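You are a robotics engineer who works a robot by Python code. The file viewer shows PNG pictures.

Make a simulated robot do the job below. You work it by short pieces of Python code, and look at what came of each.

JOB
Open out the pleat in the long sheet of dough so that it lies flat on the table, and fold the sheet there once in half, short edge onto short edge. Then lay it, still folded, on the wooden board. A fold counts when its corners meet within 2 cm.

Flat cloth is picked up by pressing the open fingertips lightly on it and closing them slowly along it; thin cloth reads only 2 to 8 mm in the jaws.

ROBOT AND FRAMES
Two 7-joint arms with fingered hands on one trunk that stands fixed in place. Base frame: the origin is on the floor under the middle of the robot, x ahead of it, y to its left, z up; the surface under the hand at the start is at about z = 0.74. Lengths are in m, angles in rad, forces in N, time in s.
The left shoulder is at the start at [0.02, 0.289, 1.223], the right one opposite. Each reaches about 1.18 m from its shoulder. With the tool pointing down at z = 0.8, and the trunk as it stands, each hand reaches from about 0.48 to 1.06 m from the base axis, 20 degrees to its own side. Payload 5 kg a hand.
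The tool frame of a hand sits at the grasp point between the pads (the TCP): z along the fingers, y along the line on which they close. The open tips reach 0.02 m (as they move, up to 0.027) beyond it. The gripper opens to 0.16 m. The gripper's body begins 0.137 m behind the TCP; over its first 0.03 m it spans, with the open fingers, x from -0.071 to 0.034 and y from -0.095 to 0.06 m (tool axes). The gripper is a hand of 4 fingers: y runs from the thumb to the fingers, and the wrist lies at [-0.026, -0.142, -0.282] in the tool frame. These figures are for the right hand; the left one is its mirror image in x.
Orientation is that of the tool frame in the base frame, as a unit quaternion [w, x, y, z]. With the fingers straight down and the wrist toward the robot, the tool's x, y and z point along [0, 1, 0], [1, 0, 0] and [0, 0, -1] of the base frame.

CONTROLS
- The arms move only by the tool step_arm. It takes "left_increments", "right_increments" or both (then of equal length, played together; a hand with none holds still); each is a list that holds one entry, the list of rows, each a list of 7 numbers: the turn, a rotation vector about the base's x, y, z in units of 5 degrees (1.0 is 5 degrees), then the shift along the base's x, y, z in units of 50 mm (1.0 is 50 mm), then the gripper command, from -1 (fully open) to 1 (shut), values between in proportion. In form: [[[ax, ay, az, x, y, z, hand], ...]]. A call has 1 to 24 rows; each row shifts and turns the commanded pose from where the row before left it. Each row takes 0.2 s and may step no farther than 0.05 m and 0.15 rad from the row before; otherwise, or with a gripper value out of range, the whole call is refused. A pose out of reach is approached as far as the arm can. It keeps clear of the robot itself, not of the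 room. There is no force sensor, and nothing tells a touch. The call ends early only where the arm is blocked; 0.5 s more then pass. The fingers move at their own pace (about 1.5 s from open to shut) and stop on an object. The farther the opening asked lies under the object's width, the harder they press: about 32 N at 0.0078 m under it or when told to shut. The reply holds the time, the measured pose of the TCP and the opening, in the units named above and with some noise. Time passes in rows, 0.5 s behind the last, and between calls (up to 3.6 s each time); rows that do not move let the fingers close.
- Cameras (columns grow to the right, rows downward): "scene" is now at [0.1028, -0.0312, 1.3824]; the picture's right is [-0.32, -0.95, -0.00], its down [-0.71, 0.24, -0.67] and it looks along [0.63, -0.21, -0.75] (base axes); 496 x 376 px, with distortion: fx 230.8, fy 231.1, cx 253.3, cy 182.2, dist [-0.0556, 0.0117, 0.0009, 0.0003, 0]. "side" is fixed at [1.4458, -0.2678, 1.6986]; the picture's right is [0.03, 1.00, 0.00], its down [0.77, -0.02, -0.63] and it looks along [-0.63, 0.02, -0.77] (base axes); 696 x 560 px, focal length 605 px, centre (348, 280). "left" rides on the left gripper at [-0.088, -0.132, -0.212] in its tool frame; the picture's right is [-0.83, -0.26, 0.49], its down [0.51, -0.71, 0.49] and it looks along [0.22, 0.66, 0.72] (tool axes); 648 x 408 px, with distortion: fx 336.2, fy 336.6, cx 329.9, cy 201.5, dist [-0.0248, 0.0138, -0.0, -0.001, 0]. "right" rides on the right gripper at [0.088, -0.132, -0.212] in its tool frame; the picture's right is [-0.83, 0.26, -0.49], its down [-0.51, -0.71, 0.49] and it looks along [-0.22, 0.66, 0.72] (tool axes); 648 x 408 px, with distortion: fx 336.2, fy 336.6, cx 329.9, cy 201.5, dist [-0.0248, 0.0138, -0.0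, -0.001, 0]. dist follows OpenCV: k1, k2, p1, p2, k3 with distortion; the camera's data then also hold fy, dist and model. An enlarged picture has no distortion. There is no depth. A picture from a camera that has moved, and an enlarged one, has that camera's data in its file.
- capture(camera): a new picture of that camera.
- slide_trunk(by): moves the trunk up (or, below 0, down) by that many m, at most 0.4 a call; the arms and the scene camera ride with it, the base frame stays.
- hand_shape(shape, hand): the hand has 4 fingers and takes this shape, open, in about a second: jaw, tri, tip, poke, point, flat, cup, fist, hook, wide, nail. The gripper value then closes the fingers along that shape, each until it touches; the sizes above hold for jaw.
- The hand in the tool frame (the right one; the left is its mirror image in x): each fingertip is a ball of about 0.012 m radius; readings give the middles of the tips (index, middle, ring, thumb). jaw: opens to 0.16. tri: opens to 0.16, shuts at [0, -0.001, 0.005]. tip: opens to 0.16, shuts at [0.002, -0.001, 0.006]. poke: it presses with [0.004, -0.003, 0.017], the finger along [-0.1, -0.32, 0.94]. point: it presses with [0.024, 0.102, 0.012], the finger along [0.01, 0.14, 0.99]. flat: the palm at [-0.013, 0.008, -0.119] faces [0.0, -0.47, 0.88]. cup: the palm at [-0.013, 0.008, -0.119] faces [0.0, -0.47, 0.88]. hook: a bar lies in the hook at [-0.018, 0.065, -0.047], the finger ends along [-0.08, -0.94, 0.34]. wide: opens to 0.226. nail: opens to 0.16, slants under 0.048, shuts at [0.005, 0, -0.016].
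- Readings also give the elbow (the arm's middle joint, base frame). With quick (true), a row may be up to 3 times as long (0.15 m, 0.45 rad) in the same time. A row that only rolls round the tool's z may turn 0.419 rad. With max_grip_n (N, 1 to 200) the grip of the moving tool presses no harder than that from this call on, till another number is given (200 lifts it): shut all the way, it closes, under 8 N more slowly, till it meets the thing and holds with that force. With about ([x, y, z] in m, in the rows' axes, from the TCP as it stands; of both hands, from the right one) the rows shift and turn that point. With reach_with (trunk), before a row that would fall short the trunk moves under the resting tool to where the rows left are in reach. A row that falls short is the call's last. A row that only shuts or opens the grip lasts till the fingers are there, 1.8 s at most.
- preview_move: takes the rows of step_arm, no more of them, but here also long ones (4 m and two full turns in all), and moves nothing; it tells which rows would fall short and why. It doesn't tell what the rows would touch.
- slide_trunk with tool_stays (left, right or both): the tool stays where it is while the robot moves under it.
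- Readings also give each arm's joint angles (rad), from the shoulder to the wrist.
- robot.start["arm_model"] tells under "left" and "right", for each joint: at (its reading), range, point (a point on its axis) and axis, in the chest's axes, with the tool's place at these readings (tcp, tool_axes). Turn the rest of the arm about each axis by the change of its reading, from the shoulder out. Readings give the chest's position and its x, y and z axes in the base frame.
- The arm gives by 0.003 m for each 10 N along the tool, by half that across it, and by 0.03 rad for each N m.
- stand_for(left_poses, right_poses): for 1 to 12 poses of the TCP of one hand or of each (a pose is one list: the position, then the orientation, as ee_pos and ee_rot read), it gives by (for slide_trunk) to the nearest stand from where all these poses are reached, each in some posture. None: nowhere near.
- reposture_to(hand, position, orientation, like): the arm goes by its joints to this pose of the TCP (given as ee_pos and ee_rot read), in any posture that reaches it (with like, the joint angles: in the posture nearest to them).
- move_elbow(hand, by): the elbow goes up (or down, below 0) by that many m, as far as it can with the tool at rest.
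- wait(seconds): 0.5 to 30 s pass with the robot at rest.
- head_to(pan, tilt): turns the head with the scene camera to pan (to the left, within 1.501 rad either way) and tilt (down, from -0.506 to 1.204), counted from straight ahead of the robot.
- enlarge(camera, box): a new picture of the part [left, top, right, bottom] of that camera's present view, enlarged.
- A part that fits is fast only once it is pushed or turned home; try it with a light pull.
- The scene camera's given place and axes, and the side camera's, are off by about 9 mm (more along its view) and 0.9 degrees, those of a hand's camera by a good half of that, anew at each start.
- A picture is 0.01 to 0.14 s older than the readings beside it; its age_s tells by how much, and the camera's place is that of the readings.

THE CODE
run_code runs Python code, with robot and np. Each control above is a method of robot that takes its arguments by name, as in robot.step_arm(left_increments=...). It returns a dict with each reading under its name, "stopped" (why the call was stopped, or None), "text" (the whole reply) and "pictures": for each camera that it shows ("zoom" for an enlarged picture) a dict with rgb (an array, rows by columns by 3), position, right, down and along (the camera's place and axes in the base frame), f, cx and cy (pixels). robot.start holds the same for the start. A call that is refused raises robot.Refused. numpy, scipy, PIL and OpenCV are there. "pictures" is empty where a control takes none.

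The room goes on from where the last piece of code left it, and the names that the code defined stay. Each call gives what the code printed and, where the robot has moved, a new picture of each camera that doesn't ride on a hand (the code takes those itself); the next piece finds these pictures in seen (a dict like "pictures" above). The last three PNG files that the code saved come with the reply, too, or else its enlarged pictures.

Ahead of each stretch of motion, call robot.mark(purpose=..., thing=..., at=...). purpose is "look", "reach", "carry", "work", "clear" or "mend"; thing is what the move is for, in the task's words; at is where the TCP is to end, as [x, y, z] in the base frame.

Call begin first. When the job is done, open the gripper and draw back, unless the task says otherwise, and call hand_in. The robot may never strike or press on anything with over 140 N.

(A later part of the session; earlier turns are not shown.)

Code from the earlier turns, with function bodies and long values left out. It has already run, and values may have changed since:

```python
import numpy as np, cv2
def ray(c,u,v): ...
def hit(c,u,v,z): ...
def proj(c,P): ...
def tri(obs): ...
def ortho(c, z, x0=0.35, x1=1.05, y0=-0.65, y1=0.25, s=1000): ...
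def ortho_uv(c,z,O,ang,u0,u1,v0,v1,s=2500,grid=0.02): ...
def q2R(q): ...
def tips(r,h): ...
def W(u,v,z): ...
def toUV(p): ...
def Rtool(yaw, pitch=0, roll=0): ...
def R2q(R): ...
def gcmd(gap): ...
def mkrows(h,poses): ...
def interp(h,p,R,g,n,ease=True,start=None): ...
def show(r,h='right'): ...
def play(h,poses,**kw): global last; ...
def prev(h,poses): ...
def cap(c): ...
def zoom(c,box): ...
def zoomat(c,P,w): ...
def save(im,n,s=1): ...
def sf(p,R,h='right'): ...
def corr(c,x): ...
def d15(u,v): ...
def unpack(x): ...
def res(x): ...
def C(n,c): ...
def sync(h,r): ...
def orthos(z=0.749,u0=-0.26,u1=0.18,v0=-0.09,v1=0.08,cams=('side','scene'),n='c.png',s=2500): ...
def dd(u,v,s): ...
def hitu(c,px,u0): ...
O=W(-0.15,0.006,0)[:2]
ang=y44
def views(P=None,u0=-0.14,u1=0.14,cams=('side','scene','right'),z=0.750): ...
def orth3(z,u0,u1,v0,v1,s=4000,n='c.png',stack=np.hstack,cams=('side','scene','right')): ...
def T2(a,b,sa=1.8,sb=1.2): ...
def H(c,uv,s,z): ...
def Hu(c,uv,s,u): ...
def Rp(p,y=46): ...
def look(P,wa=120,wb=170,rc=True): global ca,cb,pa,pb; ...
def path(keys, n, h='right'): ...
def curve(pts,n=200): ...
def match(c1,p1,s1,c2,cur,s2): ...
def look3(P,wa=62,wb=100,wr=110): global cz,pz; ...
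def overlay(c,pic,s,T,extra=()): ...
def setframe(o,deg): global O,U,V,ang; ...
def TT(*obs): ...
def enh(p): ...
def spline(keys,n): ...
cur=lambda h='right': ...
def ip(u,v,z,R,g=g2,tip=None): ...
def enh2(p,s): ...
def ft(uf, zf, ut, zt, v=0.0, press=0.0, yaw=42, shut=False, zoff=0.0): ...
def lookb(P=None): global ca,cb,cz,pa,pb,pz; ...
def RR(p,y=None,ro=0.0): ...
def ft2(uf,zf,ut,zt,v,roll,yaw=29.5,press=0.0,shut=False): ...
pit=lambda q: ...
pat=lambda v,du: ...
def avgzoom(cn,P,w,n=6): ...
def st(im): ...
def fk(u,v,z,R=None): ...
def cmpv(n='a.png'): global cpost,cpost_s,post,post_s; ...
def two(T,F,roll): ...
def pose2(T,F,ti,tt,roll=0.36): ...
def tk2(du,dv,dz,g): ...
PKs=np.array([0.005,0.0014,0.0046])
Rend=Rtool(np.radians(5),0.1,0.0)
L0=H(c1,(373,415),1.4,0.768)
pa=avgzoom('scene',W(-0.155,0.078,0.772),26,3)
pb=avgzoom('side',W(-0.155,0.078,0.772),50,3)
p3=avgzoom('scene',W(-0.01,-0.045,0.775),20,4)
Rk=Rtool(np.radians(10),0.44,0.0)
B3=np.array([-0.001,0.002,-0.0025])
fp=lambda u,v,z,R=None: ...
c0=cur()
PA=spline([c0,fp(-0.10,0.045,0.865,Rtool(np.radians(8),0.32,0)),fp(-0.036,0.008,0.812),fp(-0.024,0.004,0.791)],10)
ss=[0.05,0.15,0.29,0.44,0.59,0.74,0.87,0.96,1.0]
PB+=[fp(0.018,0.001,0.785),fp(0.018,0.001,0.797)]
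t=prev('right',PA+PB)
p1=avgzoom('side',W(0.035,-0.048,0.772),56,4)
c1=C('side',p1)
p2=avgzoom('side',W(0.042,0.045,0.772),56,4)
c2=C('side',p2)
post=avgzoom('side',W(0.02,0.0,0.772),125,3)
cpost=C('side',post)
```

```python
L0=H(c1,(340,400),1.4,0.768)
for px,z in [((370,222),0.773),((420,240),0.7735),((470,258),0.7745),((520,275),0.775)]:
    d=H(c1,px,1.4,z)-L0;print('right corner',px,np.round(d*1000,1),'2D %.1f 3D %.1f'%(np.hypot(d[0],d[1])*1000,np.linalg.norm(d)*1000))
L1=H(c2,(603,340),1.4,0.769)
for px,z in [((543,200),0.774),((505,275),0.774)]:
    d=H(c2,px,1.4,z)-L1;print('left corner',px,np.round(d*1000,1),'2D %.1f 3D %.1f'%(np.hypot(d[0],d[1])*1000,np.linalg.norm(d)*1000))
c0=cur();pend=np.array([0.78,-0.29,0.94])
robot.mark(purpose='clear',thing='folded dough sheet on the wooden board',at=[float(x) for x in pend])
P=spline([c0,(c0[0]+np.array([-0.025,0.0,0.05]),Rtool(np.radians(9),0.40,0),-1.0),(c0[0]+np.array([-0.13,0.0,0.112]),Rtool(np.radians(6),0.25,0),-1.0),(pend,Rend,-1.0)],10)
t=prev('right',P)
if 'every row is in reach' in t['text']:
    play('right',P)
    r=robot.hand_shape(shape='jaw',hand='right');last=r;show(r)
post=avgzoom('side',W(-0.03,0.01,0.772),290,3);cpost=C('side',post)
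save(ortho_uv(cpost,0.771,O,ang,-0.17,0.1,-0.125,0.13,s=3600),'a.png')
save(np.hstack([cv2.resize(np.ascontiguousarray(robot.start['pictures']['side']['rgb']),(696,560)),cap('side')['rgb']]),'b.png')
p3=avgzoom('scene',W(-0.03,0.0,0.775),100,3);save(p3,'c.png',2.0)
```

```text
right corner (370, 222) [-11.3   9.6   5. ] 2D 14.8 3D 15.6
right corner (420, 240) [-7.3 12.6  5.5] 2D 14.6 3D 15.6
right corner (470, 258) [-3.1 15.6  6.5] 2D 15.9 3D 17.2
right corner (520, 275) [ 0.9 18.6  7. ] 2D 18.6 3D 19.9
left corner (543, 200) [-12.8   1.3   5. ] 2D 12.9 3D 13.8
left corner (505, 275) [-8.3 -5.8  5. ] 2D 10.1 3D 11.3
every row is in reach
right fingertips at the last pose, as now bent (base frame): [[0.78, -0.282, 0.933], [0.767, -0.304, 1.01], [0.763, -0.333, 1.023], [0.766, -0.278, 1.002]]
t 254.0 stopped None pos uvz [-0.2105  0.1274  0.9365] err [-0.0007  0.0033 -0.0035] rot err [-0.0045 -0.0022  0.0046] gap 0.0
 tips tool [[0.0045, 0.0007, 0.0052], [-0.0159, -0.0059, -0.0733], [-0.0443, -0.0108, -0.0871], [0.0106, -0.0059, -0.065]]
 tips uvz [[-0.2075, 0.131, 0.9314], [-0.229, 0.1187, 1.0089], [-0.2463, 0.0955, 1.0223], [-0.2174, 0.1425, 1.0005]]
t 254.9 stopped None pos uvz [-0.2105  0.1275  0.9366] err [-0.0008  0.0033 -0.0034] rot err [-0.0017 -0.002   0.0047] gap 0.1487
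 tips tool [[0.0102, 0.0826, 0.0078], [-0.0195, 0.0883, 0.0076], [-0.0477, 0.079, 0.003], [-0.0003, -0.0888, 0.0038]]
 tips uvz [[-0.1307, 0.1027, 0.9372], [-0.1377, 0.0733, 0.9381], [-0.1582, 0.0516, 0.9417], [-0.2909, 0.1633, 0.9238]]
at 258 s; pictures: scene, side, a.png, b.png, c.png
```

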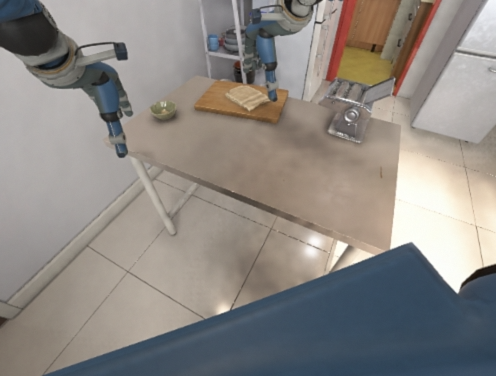

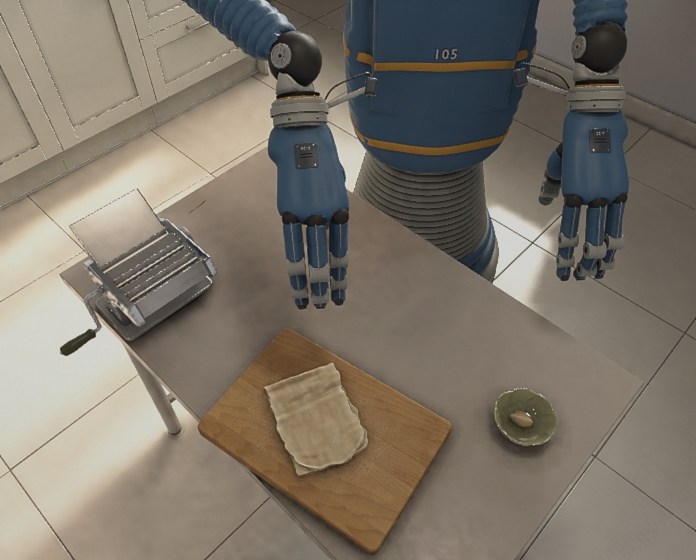

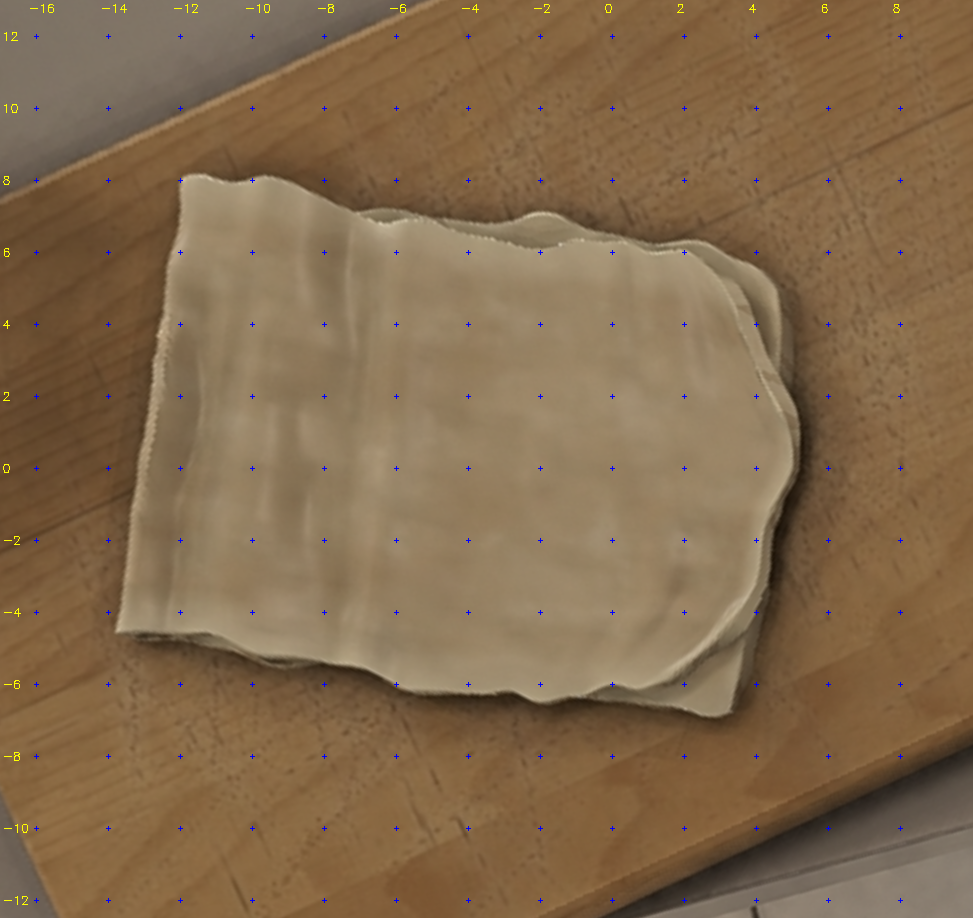

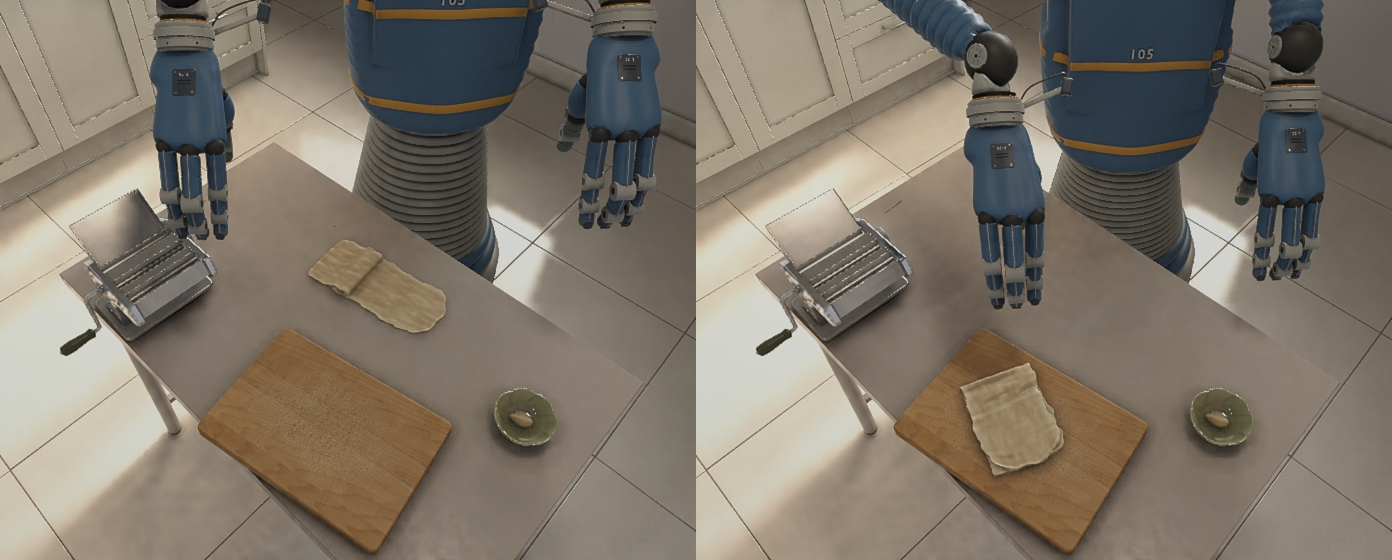

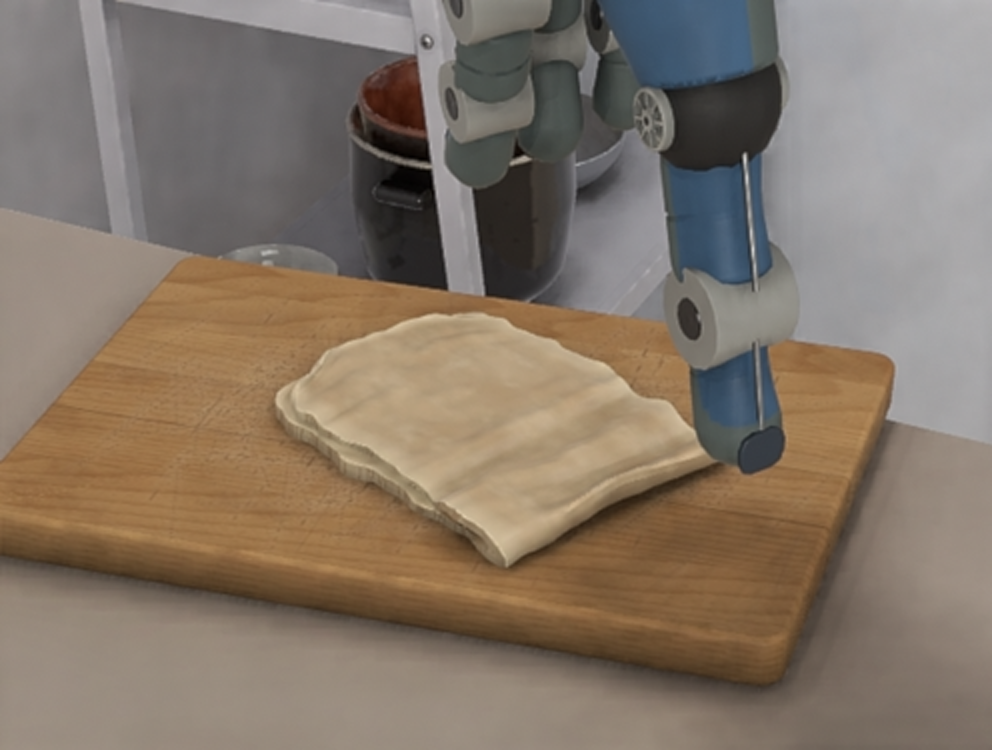

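Request:
hand_in()

```text
Handed in.
```

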